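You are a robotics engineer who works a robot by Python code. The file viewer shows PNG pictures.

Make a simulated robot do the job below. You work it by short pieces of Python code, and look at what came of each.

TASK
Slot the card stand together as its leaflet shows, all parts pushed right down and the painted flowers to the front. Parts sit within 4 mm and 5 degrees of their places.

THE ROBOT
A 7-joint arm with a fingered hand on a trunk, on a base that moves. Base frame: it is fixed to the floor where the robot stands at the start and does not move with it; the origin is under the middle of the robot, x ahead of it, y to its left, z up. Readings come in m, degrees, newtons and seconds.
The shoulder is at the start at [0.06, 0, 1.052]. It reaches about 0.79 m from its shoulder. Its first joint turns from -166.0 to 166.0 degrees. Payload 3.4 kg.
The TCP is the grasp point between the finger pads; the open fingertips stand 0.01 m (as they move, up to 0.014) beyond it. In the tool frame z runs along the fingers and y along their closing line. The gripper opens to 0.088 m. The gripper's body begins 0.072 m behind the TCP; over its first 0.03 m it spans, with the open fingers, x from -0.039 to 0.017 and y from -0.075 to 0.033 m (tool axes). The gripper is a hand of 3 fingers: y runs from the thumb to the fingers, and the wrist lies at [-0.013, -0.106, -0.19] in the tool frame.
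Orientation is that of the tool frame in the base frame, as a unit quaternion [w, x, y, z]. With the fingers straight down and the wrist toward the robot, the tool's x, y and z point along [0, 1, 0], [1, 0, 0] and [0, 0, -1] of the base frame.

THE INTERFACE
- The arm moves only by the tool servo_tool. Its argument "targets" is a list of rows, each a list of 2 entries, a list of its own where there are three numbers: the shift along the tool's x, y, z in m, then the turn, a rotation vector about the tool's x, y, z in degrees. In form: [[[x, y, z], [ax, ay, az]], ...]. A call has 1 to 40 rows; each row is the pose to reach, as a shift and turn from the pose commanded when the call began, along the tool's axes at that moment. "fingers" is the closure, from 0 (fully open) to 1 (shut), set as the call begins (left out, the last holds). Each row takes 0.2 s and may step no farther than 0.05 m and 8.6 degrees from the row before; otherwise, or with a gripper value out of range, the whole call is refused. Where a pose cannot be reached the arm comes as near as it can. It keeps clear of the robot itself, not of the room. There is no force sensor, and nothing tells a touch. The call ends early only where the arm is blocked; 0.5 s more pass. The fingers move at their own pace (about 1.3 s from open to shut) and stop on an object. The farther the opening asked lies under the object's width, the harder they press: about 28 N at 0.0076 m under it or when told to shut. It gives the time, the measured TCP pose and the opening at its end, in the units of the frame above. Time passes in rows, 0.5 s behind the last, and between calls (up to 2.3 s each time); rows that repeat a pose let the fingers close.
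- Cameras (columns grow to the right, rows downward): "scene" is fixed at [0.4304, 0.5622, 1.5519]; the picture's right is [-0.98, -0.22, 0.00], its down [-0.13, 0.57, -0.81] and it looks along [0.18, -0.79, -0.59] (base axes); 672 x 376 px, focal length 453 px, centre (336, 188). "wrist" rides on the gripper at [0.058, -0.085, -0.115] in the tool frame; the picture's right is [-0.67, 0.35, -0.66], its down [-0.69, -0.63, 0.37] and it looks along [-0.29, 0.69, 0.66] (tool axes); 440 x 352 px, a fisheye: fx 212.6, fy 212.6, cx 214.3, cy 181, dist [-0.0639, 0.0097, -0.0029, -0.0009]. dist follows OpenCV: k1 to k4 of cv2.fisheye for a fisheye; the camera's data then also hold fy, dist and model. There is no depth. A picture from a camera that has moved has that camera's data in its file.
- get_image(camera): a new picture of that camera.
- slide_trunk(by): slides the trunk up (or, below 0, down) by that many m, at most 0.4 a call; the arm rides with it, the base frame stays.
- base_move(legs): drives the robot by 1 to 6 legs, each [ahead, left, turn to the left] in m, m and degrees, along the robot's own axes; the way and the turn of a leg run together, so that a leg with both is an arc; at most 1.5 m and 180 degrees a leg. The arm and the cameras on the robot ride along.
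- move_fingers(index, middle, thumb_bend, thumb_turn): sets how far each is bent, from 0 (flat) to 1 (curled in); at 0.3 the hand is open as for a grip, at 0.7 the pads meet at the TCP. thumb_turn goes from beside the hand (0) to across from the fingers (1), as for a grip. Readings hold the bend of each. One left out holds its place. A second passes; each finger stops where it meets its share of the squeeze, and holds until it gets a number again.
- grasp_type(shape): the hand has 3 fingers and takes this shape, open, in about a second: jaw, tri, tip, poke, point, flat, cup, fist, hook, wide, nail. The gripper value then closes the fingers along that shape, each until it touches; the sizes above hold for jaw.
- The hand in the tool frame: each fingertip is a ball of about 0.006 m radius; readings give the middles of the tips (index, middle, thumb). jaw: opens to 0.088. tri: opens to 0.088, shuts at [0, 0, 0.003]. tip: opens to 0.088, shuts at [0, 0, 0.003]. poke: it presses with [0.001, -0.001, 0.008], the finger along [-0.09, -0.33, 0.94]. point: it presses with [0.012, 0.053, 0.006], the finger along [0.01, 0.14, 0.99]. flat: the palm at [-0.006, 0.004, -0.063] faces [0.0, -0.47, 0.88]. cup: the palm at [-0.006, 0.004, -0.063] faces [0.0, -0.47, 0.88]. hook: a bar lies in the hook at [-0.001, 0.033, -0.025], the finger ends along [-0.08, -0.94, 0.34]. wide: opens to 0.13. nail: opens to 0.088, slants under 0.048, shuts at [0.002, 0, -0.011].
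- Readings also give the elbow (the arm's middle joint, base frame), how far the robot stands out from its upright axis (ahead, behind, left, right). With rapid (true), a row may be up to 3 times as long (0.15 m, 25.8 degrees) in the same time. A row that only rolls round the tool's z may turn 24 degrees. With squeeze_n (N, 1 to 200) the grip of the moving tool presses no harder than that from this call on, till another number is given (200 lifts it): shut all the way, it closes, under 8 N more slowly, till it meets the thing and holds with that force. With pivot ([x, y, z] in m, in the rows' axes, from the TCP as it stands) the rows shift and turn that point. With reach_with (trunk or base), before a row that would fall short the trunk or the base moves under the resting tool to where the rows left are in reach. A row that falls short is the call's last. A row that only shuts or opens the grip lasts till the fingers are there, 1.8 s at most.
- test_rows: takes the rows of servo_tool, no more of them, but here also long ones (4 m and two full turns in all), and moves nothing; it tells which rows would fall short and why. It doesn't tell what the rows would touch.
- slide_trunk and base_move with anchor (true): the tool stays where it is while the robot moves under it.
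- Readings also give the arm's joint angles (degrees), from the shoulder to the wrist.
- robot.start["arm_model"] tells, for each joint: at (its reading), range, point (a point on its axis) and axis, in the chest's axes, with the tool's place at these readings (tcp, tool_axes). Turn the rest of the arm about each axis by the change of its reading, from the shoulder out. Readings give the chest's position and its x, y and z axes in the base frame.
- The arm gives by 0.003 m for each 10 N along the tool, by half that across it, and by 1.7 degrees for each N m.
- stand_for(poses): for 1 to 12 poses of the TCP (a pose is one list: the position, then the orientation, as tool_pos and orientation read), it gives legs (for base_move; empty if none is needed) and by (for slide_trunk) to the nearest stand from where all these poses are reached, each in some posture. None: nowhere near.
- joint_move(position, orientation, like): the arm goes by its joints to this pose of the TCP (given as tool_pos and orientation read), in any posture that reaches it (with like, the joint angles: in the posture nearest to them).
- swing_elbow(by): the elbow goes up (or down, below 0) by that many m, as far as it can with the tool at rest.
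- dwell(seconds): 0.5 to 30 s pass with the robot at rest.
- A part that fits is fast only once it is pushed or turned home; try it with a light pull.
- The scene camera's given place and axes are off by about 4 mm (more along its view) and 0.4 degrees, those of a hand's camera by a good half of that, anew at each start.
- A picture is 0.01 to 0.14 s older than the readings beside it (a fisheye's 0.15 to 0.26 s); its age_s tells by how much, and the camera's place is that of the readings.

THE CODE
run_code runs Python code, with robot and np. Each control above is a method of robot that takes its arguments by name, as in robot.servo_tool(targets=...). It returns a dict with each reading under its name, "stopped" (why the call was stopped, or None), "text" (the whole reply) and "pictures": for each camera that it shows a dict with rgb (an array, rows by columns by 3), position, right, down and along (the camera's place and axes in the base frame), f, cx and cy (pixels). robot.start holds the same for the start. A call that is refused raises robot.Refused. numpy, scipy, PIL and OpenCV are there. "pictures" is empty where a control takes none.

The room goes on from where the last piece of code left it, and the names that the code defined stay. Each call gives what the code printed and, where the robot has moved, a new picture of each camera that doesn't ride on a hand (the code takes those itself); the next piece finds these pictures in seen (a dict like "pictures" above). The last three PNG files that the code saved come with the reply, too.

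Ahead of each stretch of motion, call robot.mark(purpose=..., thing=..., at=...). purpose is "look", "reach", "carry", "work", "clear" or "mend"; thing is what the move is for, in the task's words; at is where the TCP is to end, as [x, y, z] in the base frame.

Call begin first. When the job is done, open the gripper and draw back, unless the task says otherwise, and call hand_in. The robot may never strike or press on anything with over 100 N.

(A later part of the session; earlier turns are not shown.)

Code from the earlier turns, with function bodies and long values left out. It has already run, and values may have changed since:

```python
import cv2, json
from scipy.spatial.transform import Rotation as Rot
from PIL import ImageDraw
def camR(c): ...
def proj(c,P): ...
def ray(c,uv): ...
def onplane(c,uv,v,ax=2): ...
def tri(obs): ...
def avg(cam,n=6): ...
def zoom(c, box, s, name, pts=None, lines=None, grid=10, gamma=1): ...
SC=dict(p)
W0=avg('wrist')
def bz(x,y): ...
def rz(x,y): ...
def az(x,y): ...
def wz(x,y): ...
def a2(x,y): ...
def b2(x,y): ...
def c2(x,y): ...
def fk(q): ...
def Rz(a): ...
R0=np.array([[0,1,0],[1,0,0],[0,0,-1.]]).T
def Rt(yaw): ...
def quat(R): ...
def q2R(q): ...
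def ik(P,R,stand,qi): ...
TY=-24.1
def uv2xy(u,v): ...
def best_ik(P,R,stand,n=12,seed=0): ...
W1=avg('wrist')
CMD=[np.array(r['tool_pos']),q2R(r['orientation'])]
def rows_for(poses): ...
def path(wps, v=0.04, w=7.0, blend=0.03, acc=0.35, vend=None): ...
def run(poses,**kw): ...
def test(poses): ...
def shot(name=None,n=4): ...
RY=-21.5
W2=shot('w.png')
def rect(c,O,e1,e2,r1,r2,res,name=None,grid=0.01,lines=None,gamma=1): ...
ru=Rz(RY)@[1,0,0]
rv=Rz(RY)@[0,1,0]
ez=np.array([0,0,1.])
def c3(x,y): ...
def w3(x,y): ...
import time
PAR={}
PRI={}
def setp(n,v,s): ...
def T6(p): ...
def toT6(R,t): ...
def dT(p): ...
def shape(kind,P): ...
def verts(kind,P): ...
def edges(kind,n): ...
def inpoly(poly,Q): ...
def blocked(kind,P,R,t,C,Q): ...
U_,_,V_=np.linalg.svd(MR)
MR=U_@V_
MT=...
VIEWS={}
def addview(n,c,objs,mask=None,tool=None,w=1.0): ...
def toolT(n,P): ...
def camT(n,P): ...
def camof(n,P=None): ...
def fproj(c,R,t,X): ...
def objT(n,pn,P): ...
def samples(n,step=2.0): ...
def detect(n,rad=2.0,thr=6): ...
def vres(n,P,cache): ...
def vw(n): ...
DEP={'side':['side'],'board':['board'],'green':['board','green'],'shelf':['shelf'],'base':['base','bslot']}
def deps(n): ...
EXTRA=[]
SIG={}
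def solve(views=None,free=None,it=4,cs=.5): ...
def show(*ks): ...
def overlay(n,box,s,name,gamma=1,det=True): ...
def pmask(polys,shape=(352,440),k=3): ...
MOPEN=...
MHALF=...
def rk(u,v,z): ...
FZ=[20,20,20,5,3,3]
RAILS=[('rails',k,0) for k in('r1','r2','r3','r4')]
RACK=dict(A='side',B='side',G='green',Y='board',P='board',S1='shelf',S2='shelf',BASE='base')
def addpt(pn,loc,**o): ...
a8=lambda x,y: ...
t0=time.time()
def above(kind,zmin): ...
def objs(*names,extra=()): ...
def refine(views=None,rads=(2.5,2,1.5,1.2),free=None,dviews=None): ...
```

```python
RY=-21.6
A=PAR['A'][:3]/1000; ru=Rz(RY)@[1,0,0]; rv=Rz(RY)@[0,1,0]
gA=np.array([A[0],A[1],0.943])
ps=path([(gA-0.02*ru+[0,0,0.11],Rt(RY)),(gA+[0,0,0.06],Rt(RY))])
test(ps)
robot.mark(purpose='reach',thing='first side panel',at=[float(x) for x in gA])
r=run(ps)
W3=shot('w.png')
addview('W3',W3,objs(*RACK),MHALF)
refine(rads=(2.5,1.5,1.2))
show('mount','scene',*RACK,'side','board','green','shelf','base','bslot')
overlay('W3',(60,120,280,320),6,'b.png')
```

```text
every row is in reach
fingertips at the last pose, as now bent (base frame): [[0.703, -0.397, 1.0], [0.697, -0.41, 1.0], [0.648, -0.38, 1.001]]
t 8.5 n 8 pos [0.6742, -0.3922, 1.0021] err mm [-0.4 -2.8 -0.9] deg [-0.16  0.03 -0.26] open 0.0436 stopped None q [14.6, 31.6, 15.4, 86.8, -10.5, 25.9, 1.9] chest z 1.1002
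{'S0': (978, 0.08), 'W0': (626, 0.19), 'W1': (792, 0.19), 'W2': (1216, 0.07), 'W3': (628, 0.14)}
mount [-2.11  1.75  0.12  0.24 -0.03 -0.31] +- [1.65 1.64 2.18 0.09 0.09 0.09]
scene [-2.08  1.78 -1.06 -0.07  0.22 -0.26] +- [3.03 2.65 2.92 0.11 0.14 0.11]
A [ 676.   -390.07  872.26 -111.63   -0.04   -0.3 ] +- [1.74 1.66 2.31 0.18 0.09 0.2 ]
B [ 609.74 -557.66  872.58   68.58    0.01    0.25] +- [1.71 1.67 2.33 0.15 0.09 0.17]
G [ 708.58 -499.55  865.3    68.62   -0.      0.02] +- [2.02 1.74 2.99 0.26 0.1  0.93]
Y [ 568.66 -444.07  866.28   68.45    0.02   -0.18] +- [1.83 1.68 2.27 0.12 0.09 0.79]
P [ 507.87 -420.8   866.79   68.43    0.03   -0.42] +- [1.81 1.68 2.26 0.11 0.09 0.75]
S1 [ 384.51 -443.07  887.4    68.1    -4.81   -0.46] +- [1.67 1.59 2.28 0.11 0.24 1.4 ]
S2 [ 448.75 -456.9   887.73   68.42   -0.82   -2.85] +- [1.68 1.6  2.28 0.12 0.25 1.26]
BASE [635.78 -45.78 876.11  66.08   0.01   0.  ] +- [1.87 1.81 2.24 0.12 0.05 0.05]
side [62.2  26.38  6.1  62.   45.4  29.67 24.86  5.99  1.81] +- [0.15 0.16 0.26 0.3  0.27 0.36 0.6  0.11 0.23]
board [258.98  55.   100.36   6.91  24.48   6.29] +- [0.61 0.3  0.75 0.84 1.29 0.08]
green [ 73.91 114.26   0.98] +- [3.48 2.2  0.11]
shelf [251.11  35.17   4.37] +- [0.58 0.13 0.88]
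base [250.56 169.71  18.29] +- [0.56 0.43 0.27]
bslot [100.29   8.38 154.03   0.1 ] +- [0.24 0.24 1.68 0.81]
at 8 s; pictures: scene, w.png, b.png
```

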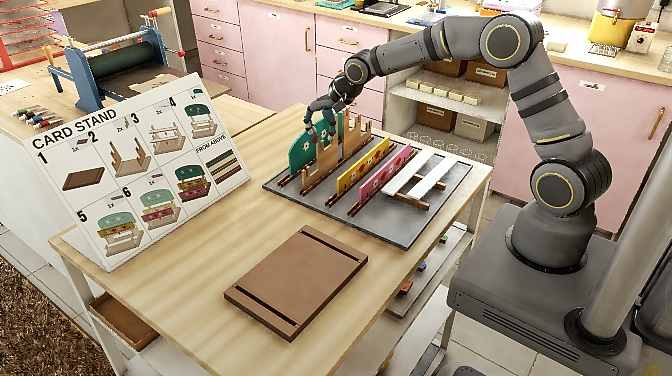

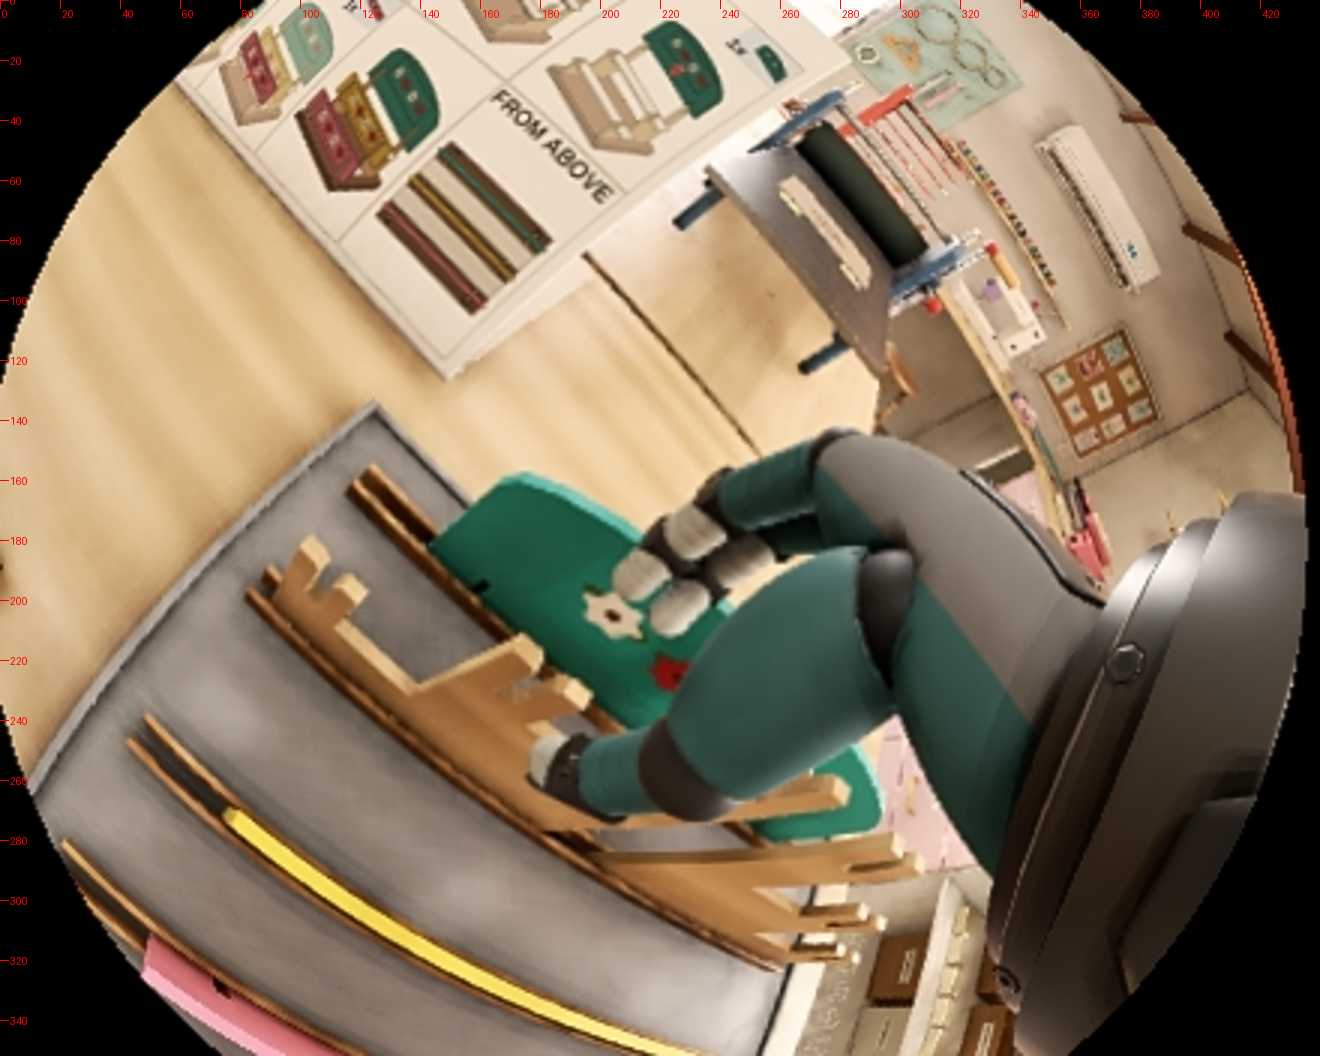

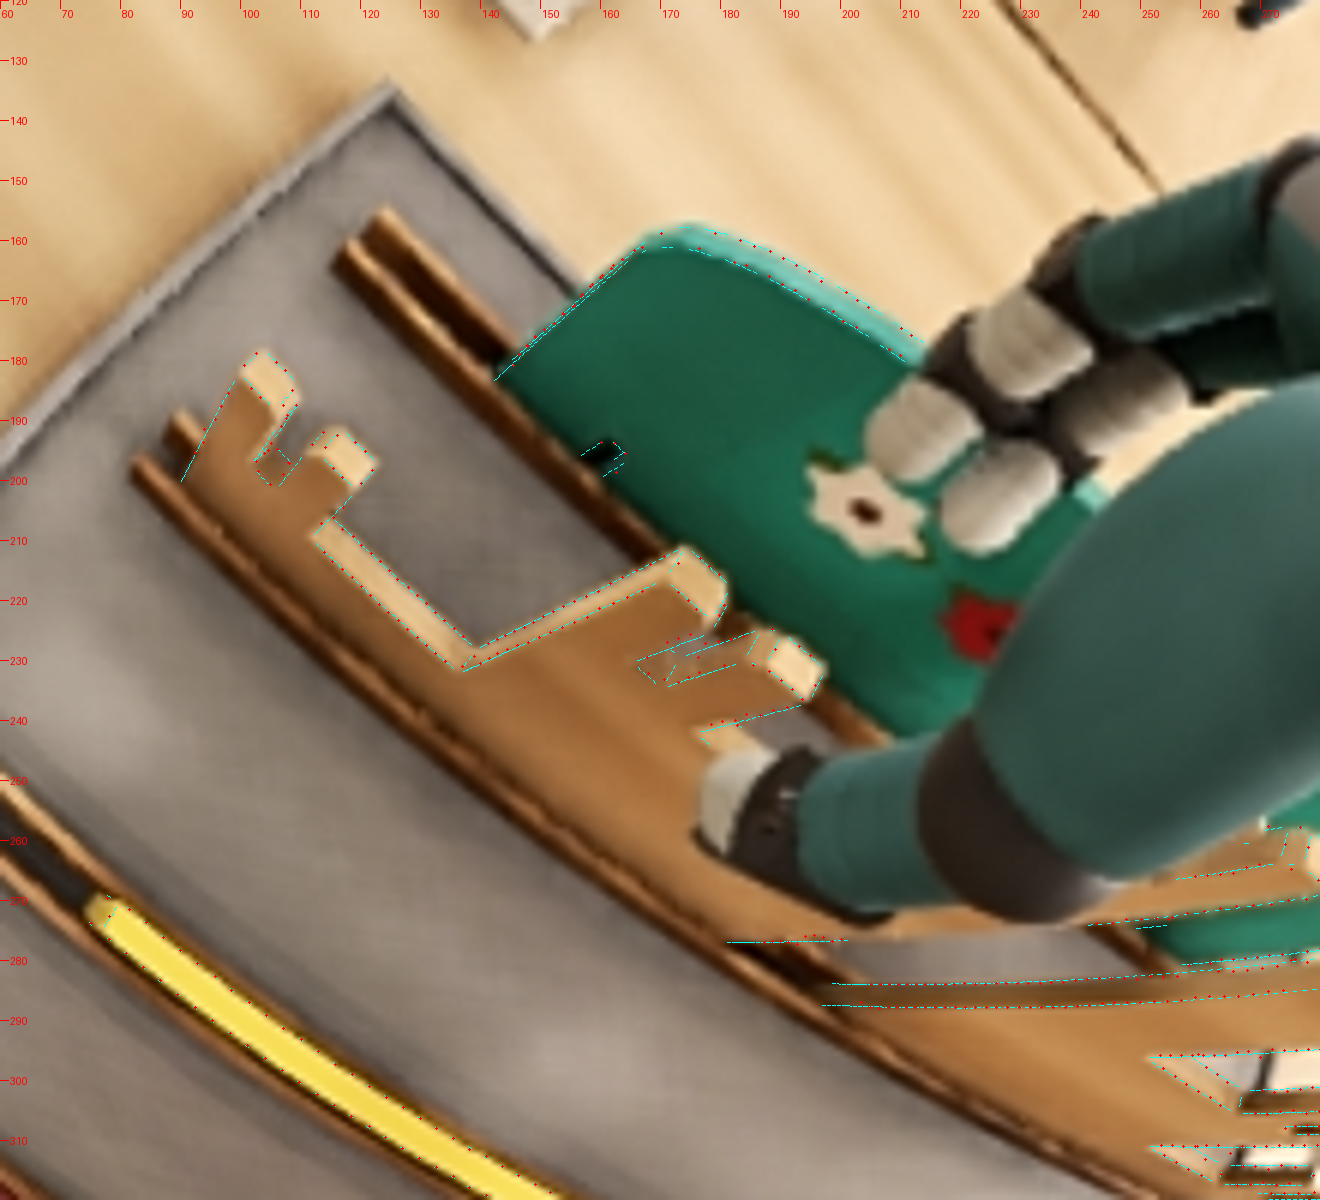

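```python
for n in('W0','W1','W2','W3'):
    R_,t_=VIEWS[n]['T']; print(n,t_,np.degrees(Rot.from_matrix(R_@Rt(RY).T).as_rotvec()).round(2)); show('n_'+n)
def tips(n,tp,name):
    c=camof(n); R_,t_=toolT(n,PAR); L=[]
    for q in tp:
        X=t_+R_@np.array(q); d=X-c['position']; d/=np.linalg.norm(d); e1=np.cross(d,[0,0,1]); e1/=np.linalg.norm(e1); e2=np.cross(d,e1)
        L.append([X+.006*(np.cos(a)*e1+np.sin(a)*e2) for a in np.linspace(0,2*np.pi,20)])
    zoom(c,(150,150,270,300),8,name,lines=L)
tips('W3',W3['r']['fingertips'],'a.png'); tips('W1',robot.start['fingertips'],'b.png')
```

```text
W0 [ 0.2199 -0.3379  1.1423] [ 0.04  0.05 21.62]
n_W0 [ 0.11 -0.01  0.22  0.01 -0.14  0.04] +- [0.38 0.38 0.38 0.08 0.08 0.07]
W1 [ 0.1777 -0.5349  1.1915] [-0.05 -0.1  -2.03]
n_W1 [-0.35  0.06 -0.33  0.03  0.19 -0.04] +- [0.38 0.38 0.38 0.07 0.08 0.07]
W2 [ 0.5003 -0.4397  1.0792] [-0.21 -0.01 -0.18]
n_W2 [ 0.49 -0.14  0.02 -0.02 -0.04  0.04] +- [0.3  0.3  0.31 0.07 0.08 0.06]
W3 [ 0.6761 -0.3919  1.002 ] [-0.19  0.19 -0.13]
n_W3 [-0.22  0.08  0.1   0.05  0.01 -0.01] +- [0.35 0.35 0.35 0.08 0.09 0.07]
at 8 s; pictures: a.png, b.png
```

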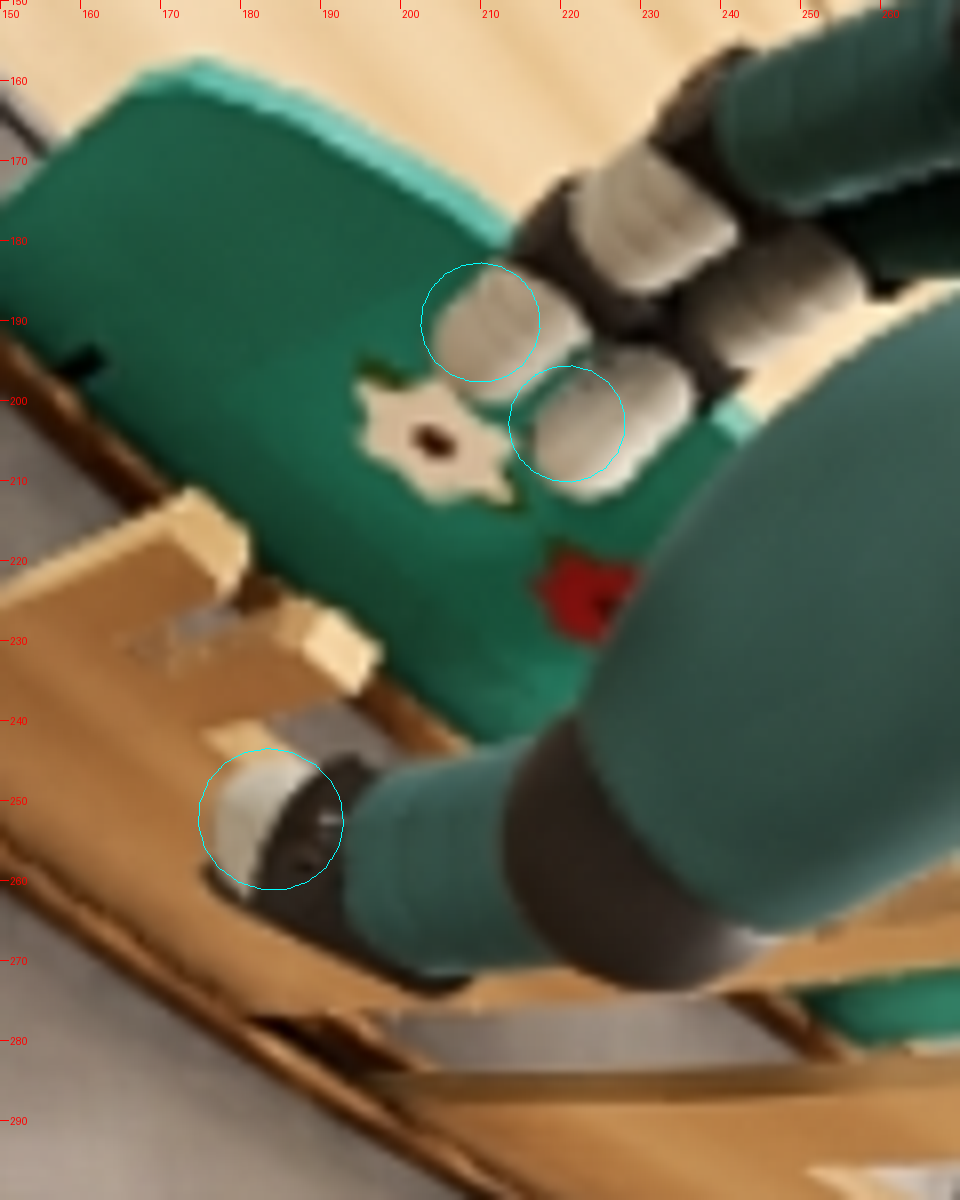

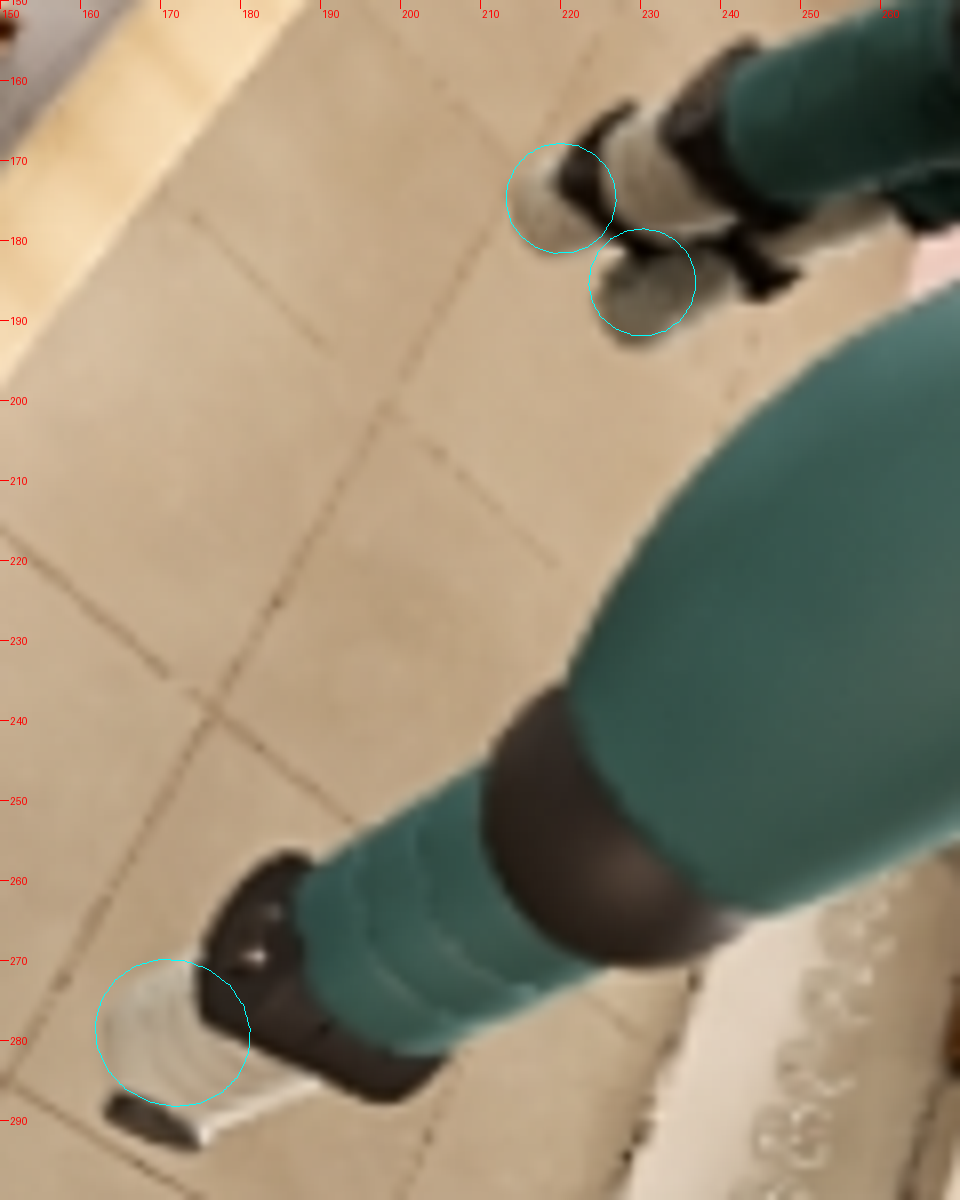

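```python
for i in range(3):
    g=robot.get_image(camera='wrist'); print(g['text'].replace('\n',' | ')); c=g['pictures']['wrist']; print(c['position'],c['along'])
print(W3['position'],W3['along'])
c=robot.start['pictures']; print(c.keys())
```

```text
taken
[ 0.6183 -0.3053  1.117 ] [ 0.537  -0.5246 -0.6607]
taken
[ 0.6183 -0.3053  1.117 ] [ 0.537  -0.5246 -0.6607]
taken
[ 0.6183 -0.3053  1.117 ] [ 0.537  -0.5246 -0.6607]
[ 0.6183 -0.3053  1.117 ] [ 0.537  -0.5246 -0.6607]
dict_keys(['scene', 'wrist'])
at 8 s; pictures: none, as the robot has not moved
```

```python
print(robot.start['pictures']['wrist']['position'],W0['position'])
PRI['mount'][0][:3]=[-0.6,1.2,0]; PRI['mount'][1][:3]=[1,1.5,2]
for n in('W0','W1','W2','W3'): PRI['n_'+n][1][:]=[.7,.7,.7,.12,.12,.12]
refine(rads=(1.2,)); show('mount','A','B','BASE')
def sync(n):
    R_,t_=toolT(n,PAR); print('sync',((t_-CMD[0])*1000).round(1),np.degrees(Rot.from_matrix(R_@CMD[1].T).as_rotvec()).round(2)); CMD[0],CMD[1]=t_.copy(),R_.copy()
sync('W3')
gA=np.r_[PAR['A'][:2]/1000,0.943]
r=run(path([(gA,Rt(RY))],v=0.025))
r=run([(CMD[0].copy(),CMD[1])],fingers=1.0); print(r['fingertips'],r['bend'])
W4=shot('w.png')
```

```text
[ 0.1341 -0.2795  1.2575] [ 0.1341 -0.2795  1.2575]
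{'S0': (977, 0.08), 'W0': (627, 0.19), 'W1': (785, 0.19), 'W2': (1217, 0.07), 'W3': (628, 0.14)}
mount [-0.94  1.78  0.12  0.22 -0.01 -0.29] +- [0.93 1.29 1.82 0.11 0.09 0.11]
A [ 676.63 -389.02  872.31 -111.64   -0.03   -0.26] +- [1.51 1.21 2.05 0.19 0.09 0.22]
B [ 610.29 -556.59  872.62   68.56    0.      0.23] +- [1.51 1.25 2.07 0.17 0.09 0.19]
BASE [636.38 -44.71 876.32  66.07   0.01   0.  ] +- [1.63 1.35 1.99 0.13 0.05 0.05]
sync [ 1.3 -2.4 -0.8] [-0.15  0.19 -0.13]
t 9.9 n 5 pos [0.676, -0.388, 0.9443] err mm [-0.6  1.   1.3] deg [-0.16  0.03 -0.26] open 0.0436 stopped None q [11.8, 36.8, 12.2, 90.0, -12.3, 17.3, 4.2] chest z 1.1002
t 12.4 n 1 pos [0.6759, -0.388, 0.9439] err mm [-0.7  1.   0.9] deg [-0.16  0.03 -0.26] open 0.0001 stopped None q [11.7, 36.8, 12.1, 90.0, -12.3, 17.2, 4.3] chest z 1.1002
[[0.0059, 0.003, 0.0042], [-0.0092, 0.0041, 0.0021], [0.0005, -0.0093, 0.0032]] [0.69, 0.71, 0.69, 1.0]
at 12 s; pictures: scene, w.png
```

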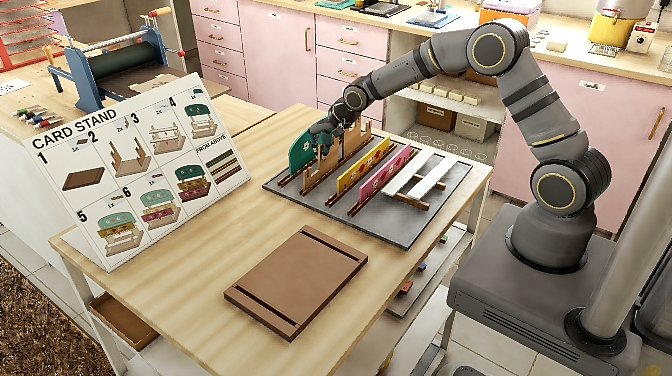

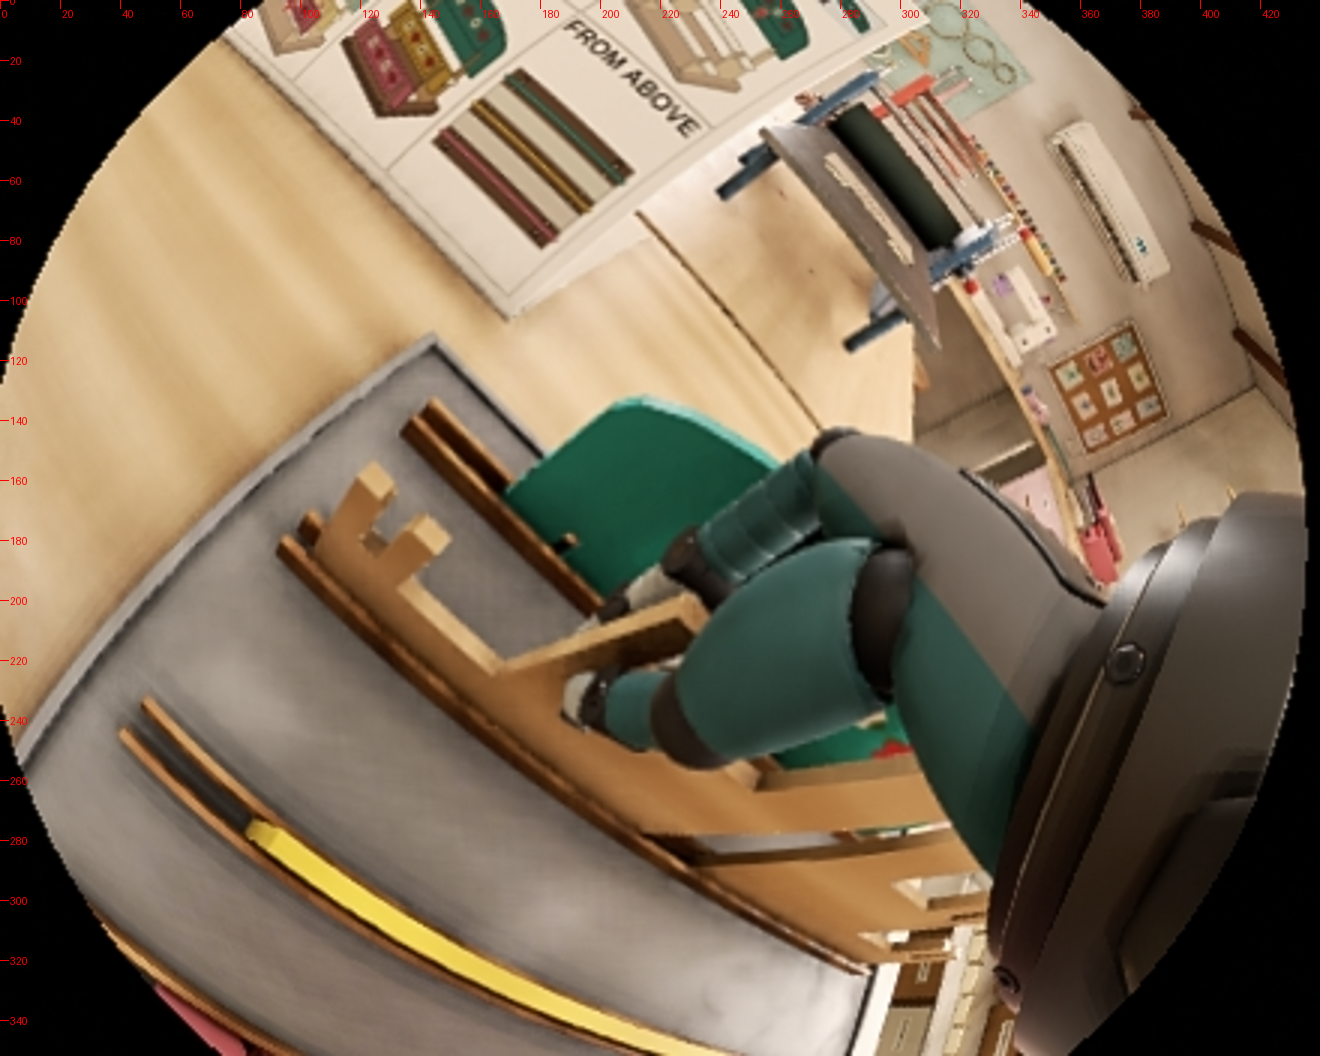

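```python
MSHUT=pmask([[(575,628),(625,588),(662,562),(668,535),(700,522),(810,445),(840,422),(960,465),(1100,595),(1240,490),(1320,490),(1320,1056),(1010,1056),(985,870),(890,705),(720,762),(690,772),(650,752),(590,733),(560,712),(565,680),(600,668),(680,660),(700,625),(715,605),(690,592),(600,625)]])
def held_init(hn,n,wn,sig=[10,10,10,5,5,5]):
    R_,t_=T6(PAR[wn]); Rt_,tt=toolT(n,PAR); G=Rt_@R0.T; setp(hn,toT6(G.T@R_,G.T@(t_-tt)),sig)
rest=[k for k in RACK if k!='A']
addview('W4',W4,objs(*rest,extra=[('side','hA0',above('side',.016))]),MSHUT)
held_init('hA0','W4','A'); show('hA0')
refine(['W4'],rads=(4,3,2,1.2),free=['hA0','n_W4'])
show('hA0','n_W4'); print(toT6(*objT('W4','hA0',PAR)),PAR['A'])
overlay('W4',(80,130,330,330),5,'b.png')
```

```text
hA0 [  2.26   0.27 -71.35 -89.88   0.13  -0.14] +- [0.]
{'W4': (510, 0.24)}
hA0 [ -3.33   0.27 -74.01 -91.36   1.55  -4.95] +- [0.44 0.31 0.87 0.27 0.34 0.34]
n_W4 [ 1.77  0.48 -0.8   0.07 -0.    0.11] +- [0.08 0.17 0.17 0.09 0.08 0.04]
[ 673.2007 -386.3849  868.8617 -113.0163    1.4585   -5.0982] [ 676.6254 -389.0187  872.3099 -111.6426   -0.0293   -0.2621]
at 12 s; pictures: b.png
```

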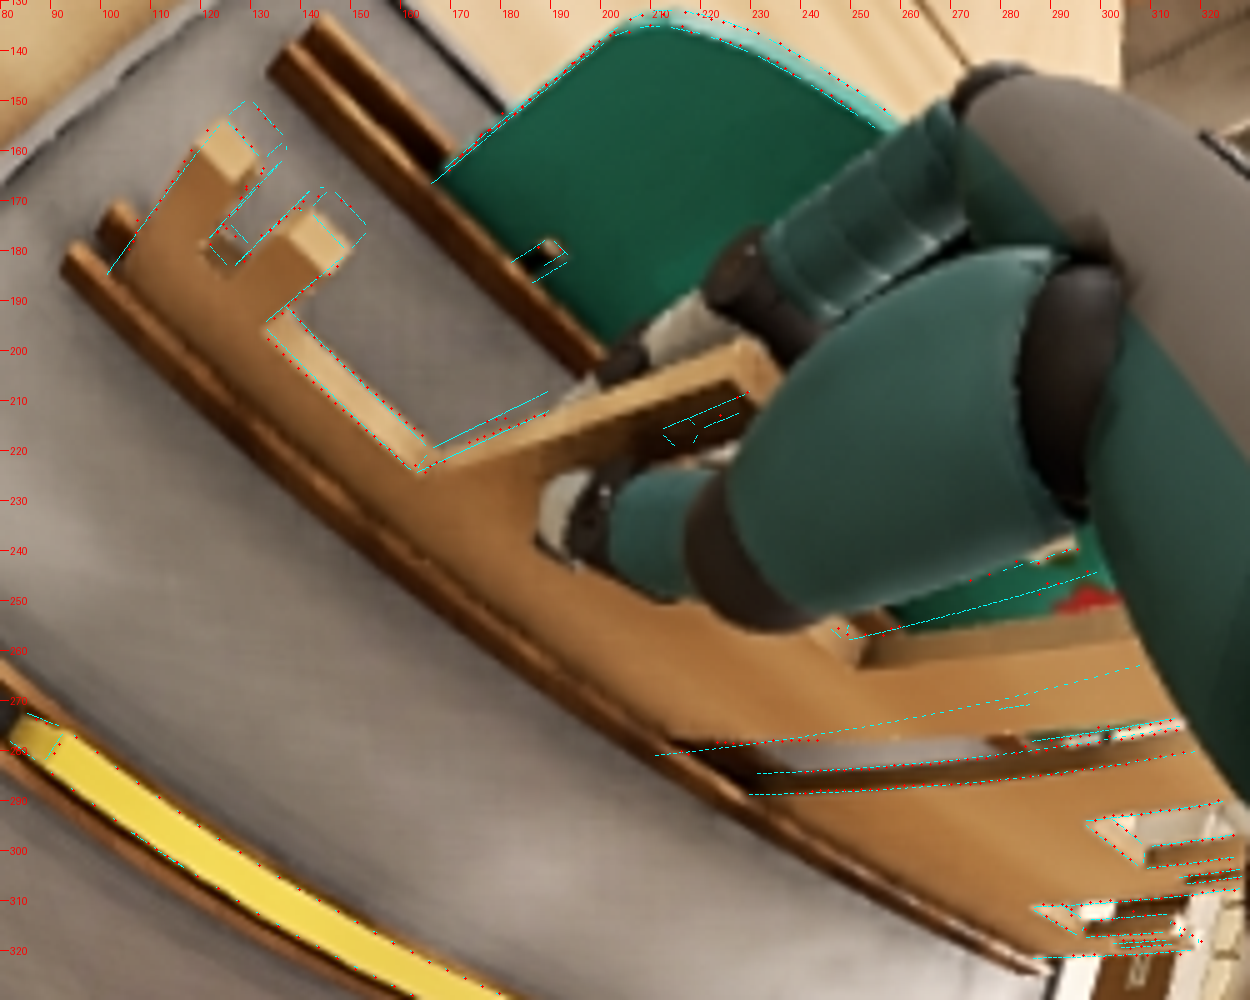

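```python
from scipy.optimize import minimize
def gradmaps(n,sig):
    img=cv2.GaussianBlur(VIEWS[n]['c']['rgb'].astype(np.float32),(0,0),.6)
    gx=cv2.Sobel(img,cv2.CV_32F,1,0)/8; gy=cv2.Sobel(img,cv2.CV_32F,0,1)/8
    J=np.stack([(gx*gx).sum(2),(gx*gy).sum(2),(gy*gy).sum(2)],2); m=J[...,0]+J[...,2]; J=J/(m+64)[...,None]
    return cv2.GaussianBlur(J,(0,0),sig) if sig else J
def search(views,pn,sig,N=3000,top=6,piv=np.zeros(3)):
    base=PAR[pn].copy(); D=[]
    for n in views:
        for s in samples(n):
            if s['pn']==pn:
                ok=s['use'](s['I'],s['J'],s['S']) if s['use'] not in(0,1) else np.ones(len(s['S']),bool)
                V=verts(s['kind'],PAR)[0]; X=V[s['I']]*(1-s['S'][:,None])+V[s['J']]*s['S'][:,None]
                D.append((n,X[ok],s['nrm'][ok],[gradmaps(n,q) for q in(1.5,0)],camT(n,PAR)))
    Rb,tb=T6(base)
    def mk(x):
        p_=base+x*np.array(sig); R_,_=T6(p_); p_[:3]+=Rb@piv-R_@piv; return p_
    def sc(x,l):
        P=dict(PAR); P[pn]=mk(x); tot=0;cnt=0
        for n,X,nr,Js,(Rc,C) in D:
            R_,t_=objT(n,pn,P); q=(fproj(VIEWS[n]['c'],Rc,C,X@R_.T+t_)-.5).astype(np.float32)
            J=cv2.remap(Js[l],q[None,:,0],q[None,:,1],cv2.INTER_LINEAR)[0]
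            a=J[:,0]*nr[:,0]**2+2*J[:,1]*nr[:,0]*nr[:,1]+J[:,2]*nr[:,1]**2
            tot+=(2*a-J[:,0]-J[:,2]).sum(); cnt+=len(a)
        return -tot/cnt+.002*(x@x)
    Xs=np.random.default_rng(0).normal(size=(N,6)); Xs[0]=0; v=np.array([sc(x,0) for x in Xs]); res=[]
    for i in np.argsort(v)[:top]:
        x=Xs[i]
        for l in(0,1): o=minimize(sc,x,args=(l,),method='Nelder-Mead',options=dict(initial_simplex=x+np.r_[np.zeros((1,6)),np.eye(6)*(.4,.15)[l]],xatol=.01,fatol=1e-4,maxfev=500)); x=o.x
        res.append((o.fun,mk(x)))
    res.sort(key=lambda a:a[0]); print([round(a[0],3) for a in res]); PAR[pn]=res[0][1]
held_init('hA0','W4','A')
search(['W4'],'hA0',[3,2,2,1.5,1.5,3],piv=np.array([0,0,70]))
refine(['W4'],rads=(1.5,1.2),free=['hA0','n_W4'])
show('hA0','n_W4'); print(toT6(*objT('W4','hA0',PAR)),PAR['A'])
overlay('W4',(80,130,330,330),5,'b.png')
```

```text
[np.float64(-0.765), np.float64(-0.765), np.float64(-0.765), np.float64(-0.765), np.float64(-0.765), np.float64(-0.765)]
{'W4': (624, 0.18)}
hA0 [  0.6   -0.94 -70.38 -89.6    0.61   3.73] +- [0.22 0.2  0.38 0.1  0.19 0.15]
n_W4 [ 1.75  0.42 -0.79  0.06  0.02  0.1 ] +- [0.08 0.17 0.17 0.09 0.08 0.04]
[ 676.3777 -389.0316  872.499  -111.2702    0.5057    3.5681] [ 676.6254 -389.0187  872.3099 -111.6426   -0.0293   -0.2621]
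at 12 s; pictures: b.png
```

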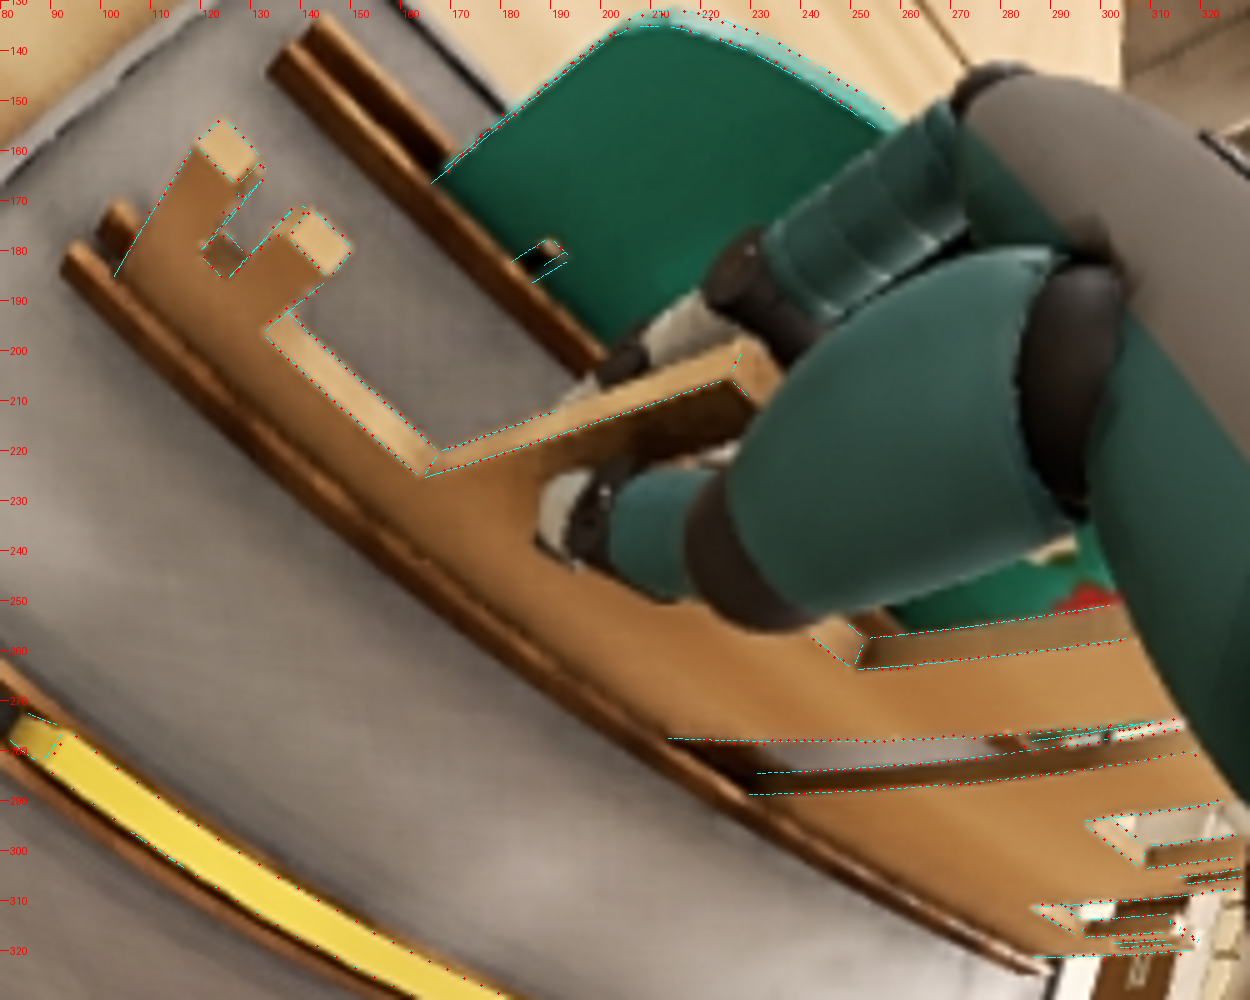

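```python
sync('W4')
def tool_for(hn,Ro,to):
    Rh,th=T6(PAR[hn]); G=Ro@Rh.T; return np.array(to)-G@th, G@R0
def baseT():
    R_,t_=T6(PAR[BN]); return t_, -R_[:,1], R_[:,0], PAR[BN][3]-90
BN='BASE'
bc,bu,bv,by=baseT(); print(bc,bu,bv,by)
P0=CMD[0].copy()
over=bc+0.1002*bv+[0,0,0.125]
ps=[(P0+0.003*ru+[0,0,0.001],CMD[1]),(P0+0.0035*ru+[0,0,0.008],CMD[1])]
sv=[CMD[0].copy(),CMD[1].copy()]; CMD[0]=ps[-1][0]
ps+=path([(P0+0.003*ru+[0,0,0.085],Rt(RY)),(over-0.05*bv+[0,0,0.03],Rt(by+85)),(over,Rt(by+90))],v=0.045,w=7.5,blend=0.04); CMD[:]=sv
test(ps)
robot.mark(purpose='carry',thing='first side panel',at=[float(x) for x in over-[0,0,0.06]])
r=run(ps); print(r['fingertips'])
W5=shot('w.png'); S5=avg('scene',4)
```

```text
sync [-0.2  1.1 -0.1] [-0.04  0.19 -0.06]
[ 0.6364 -0.0447  0.8763] [ 0.914  -0.4057 -0.    ] [ 0.4057  0.914  -0.0001] -23.93266289473827
every row is in reach
fingertips at the last pose, as now bent (base frame): [[0.671, 0.052, 1.0], [0.685, 0.046, 1.002], [0.672, 0.038, 1.001]]
t 17.7 n 18 pos [0.6757, 0.0478, 1.0047] err mm [-1.3  0.9  3.4] deg [ 0.26 -0.41  0.28] open 0.0001 stopped None q [-4.2, 49.5, 52.3, 74.9, -10.9, 44.4, -48.1] chest z 1.1021
[[0.0059, 0.003, 0.0042], [-0.0072, 0.0045, 0.0033], [0.0004, -0.0079, 0.0029]]
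at 18 s; pictures: scene, w.png
```

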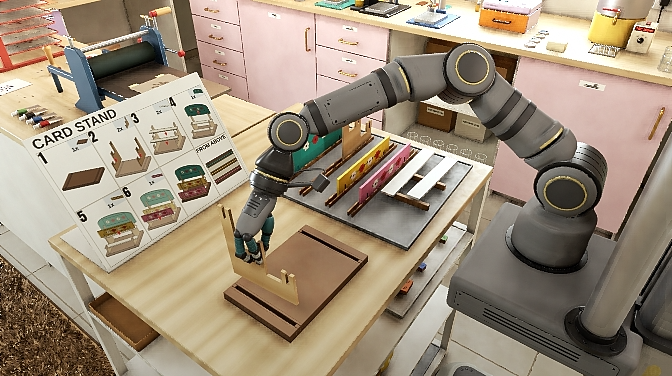

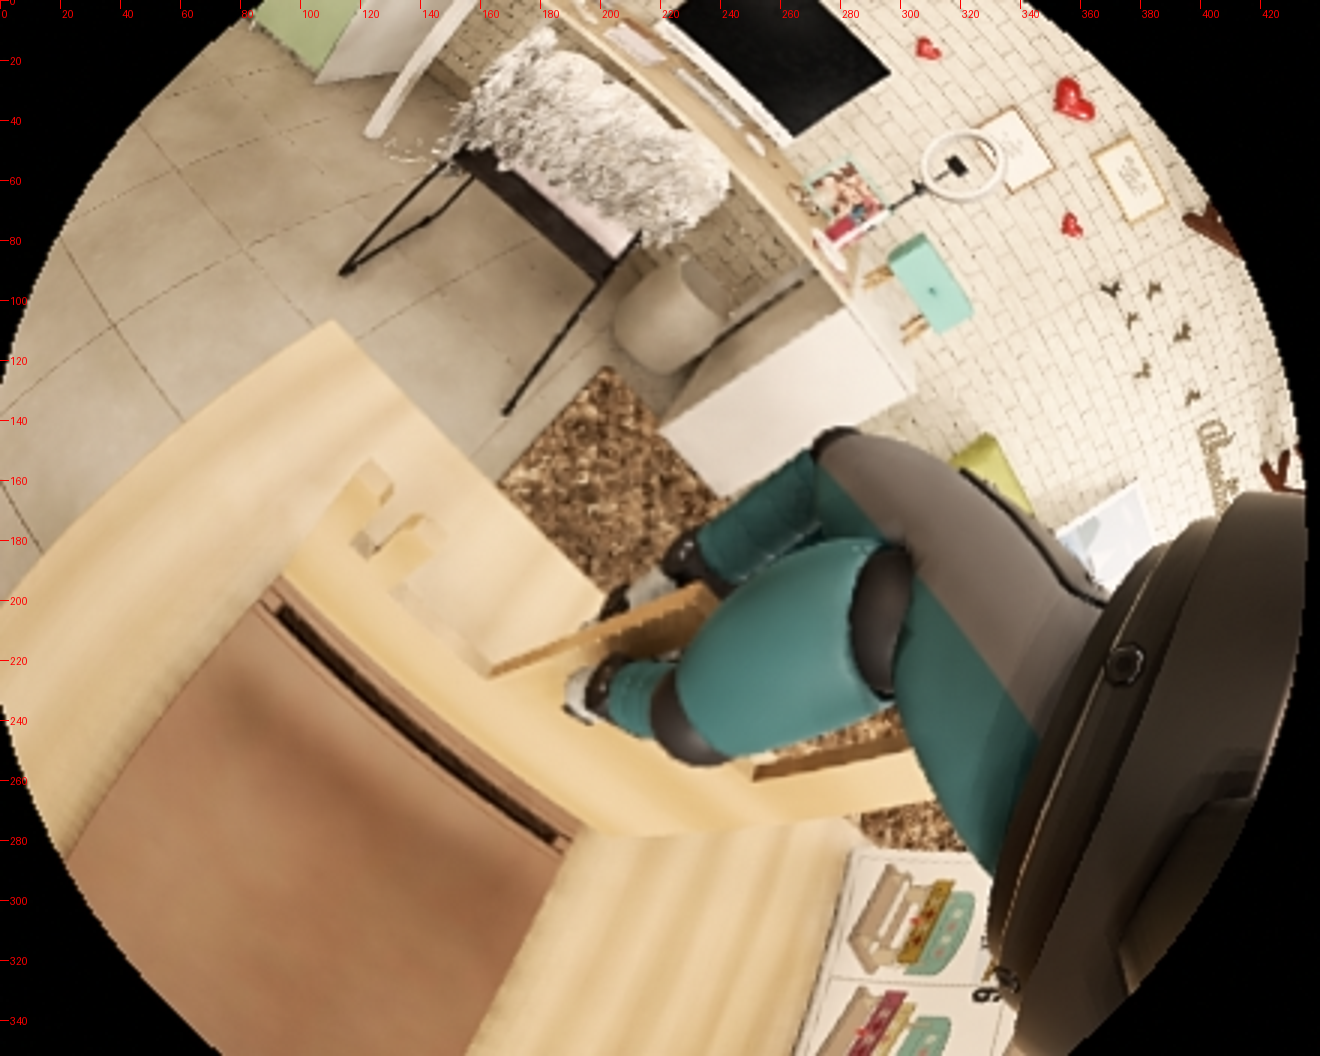

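```python
PRI['side'][1][3]=10; PRI['board'][1][1]=.3
setp('hA1',PAR['hA0']+[0,0,-4,0,0,0],[10,10,10,5,5,5]); PAR['side'][3]+=4
for k in('A','B','hA0'): PAR[k][2]-=4
addview('W5',W5,[('base','BASE',1),('side','hA1',1)],MSHUT)
MS5=pmask([[(235,215),(250,190),(275,150),(300,200),(277,215),(272,245),(262,266),(245,264),(235,255)]],shape=(376,672),k=1)
addview('S5',S5,[('base','BASE',1),('side','hA1',1)],MS5,tool='W5')
search(['W5','S5'],'hA1',[2,2,3,1.5,1.5,3],piv=np.array([0,0,75]))
show('hA1')
overlay('W5',(70,135,330,310),5,'a.png',gamma=2); overlay('S5',(210,195,330,350),8,'b.png')
zoom(W5,(75,185,205,300),10,'c.png')
```

```text
[np.float64(-0.526), np.float64(-0.526), np.float64(-0.525), np.float64(-0.525), np.float64(-0.525), np.float64(-0.525)]
hA1 [ -5.65   2.35 -76.15 -88.23   3.13  -2.34] +- [0.]
at 18 s; pictures: a.png, b.png, c.png
```

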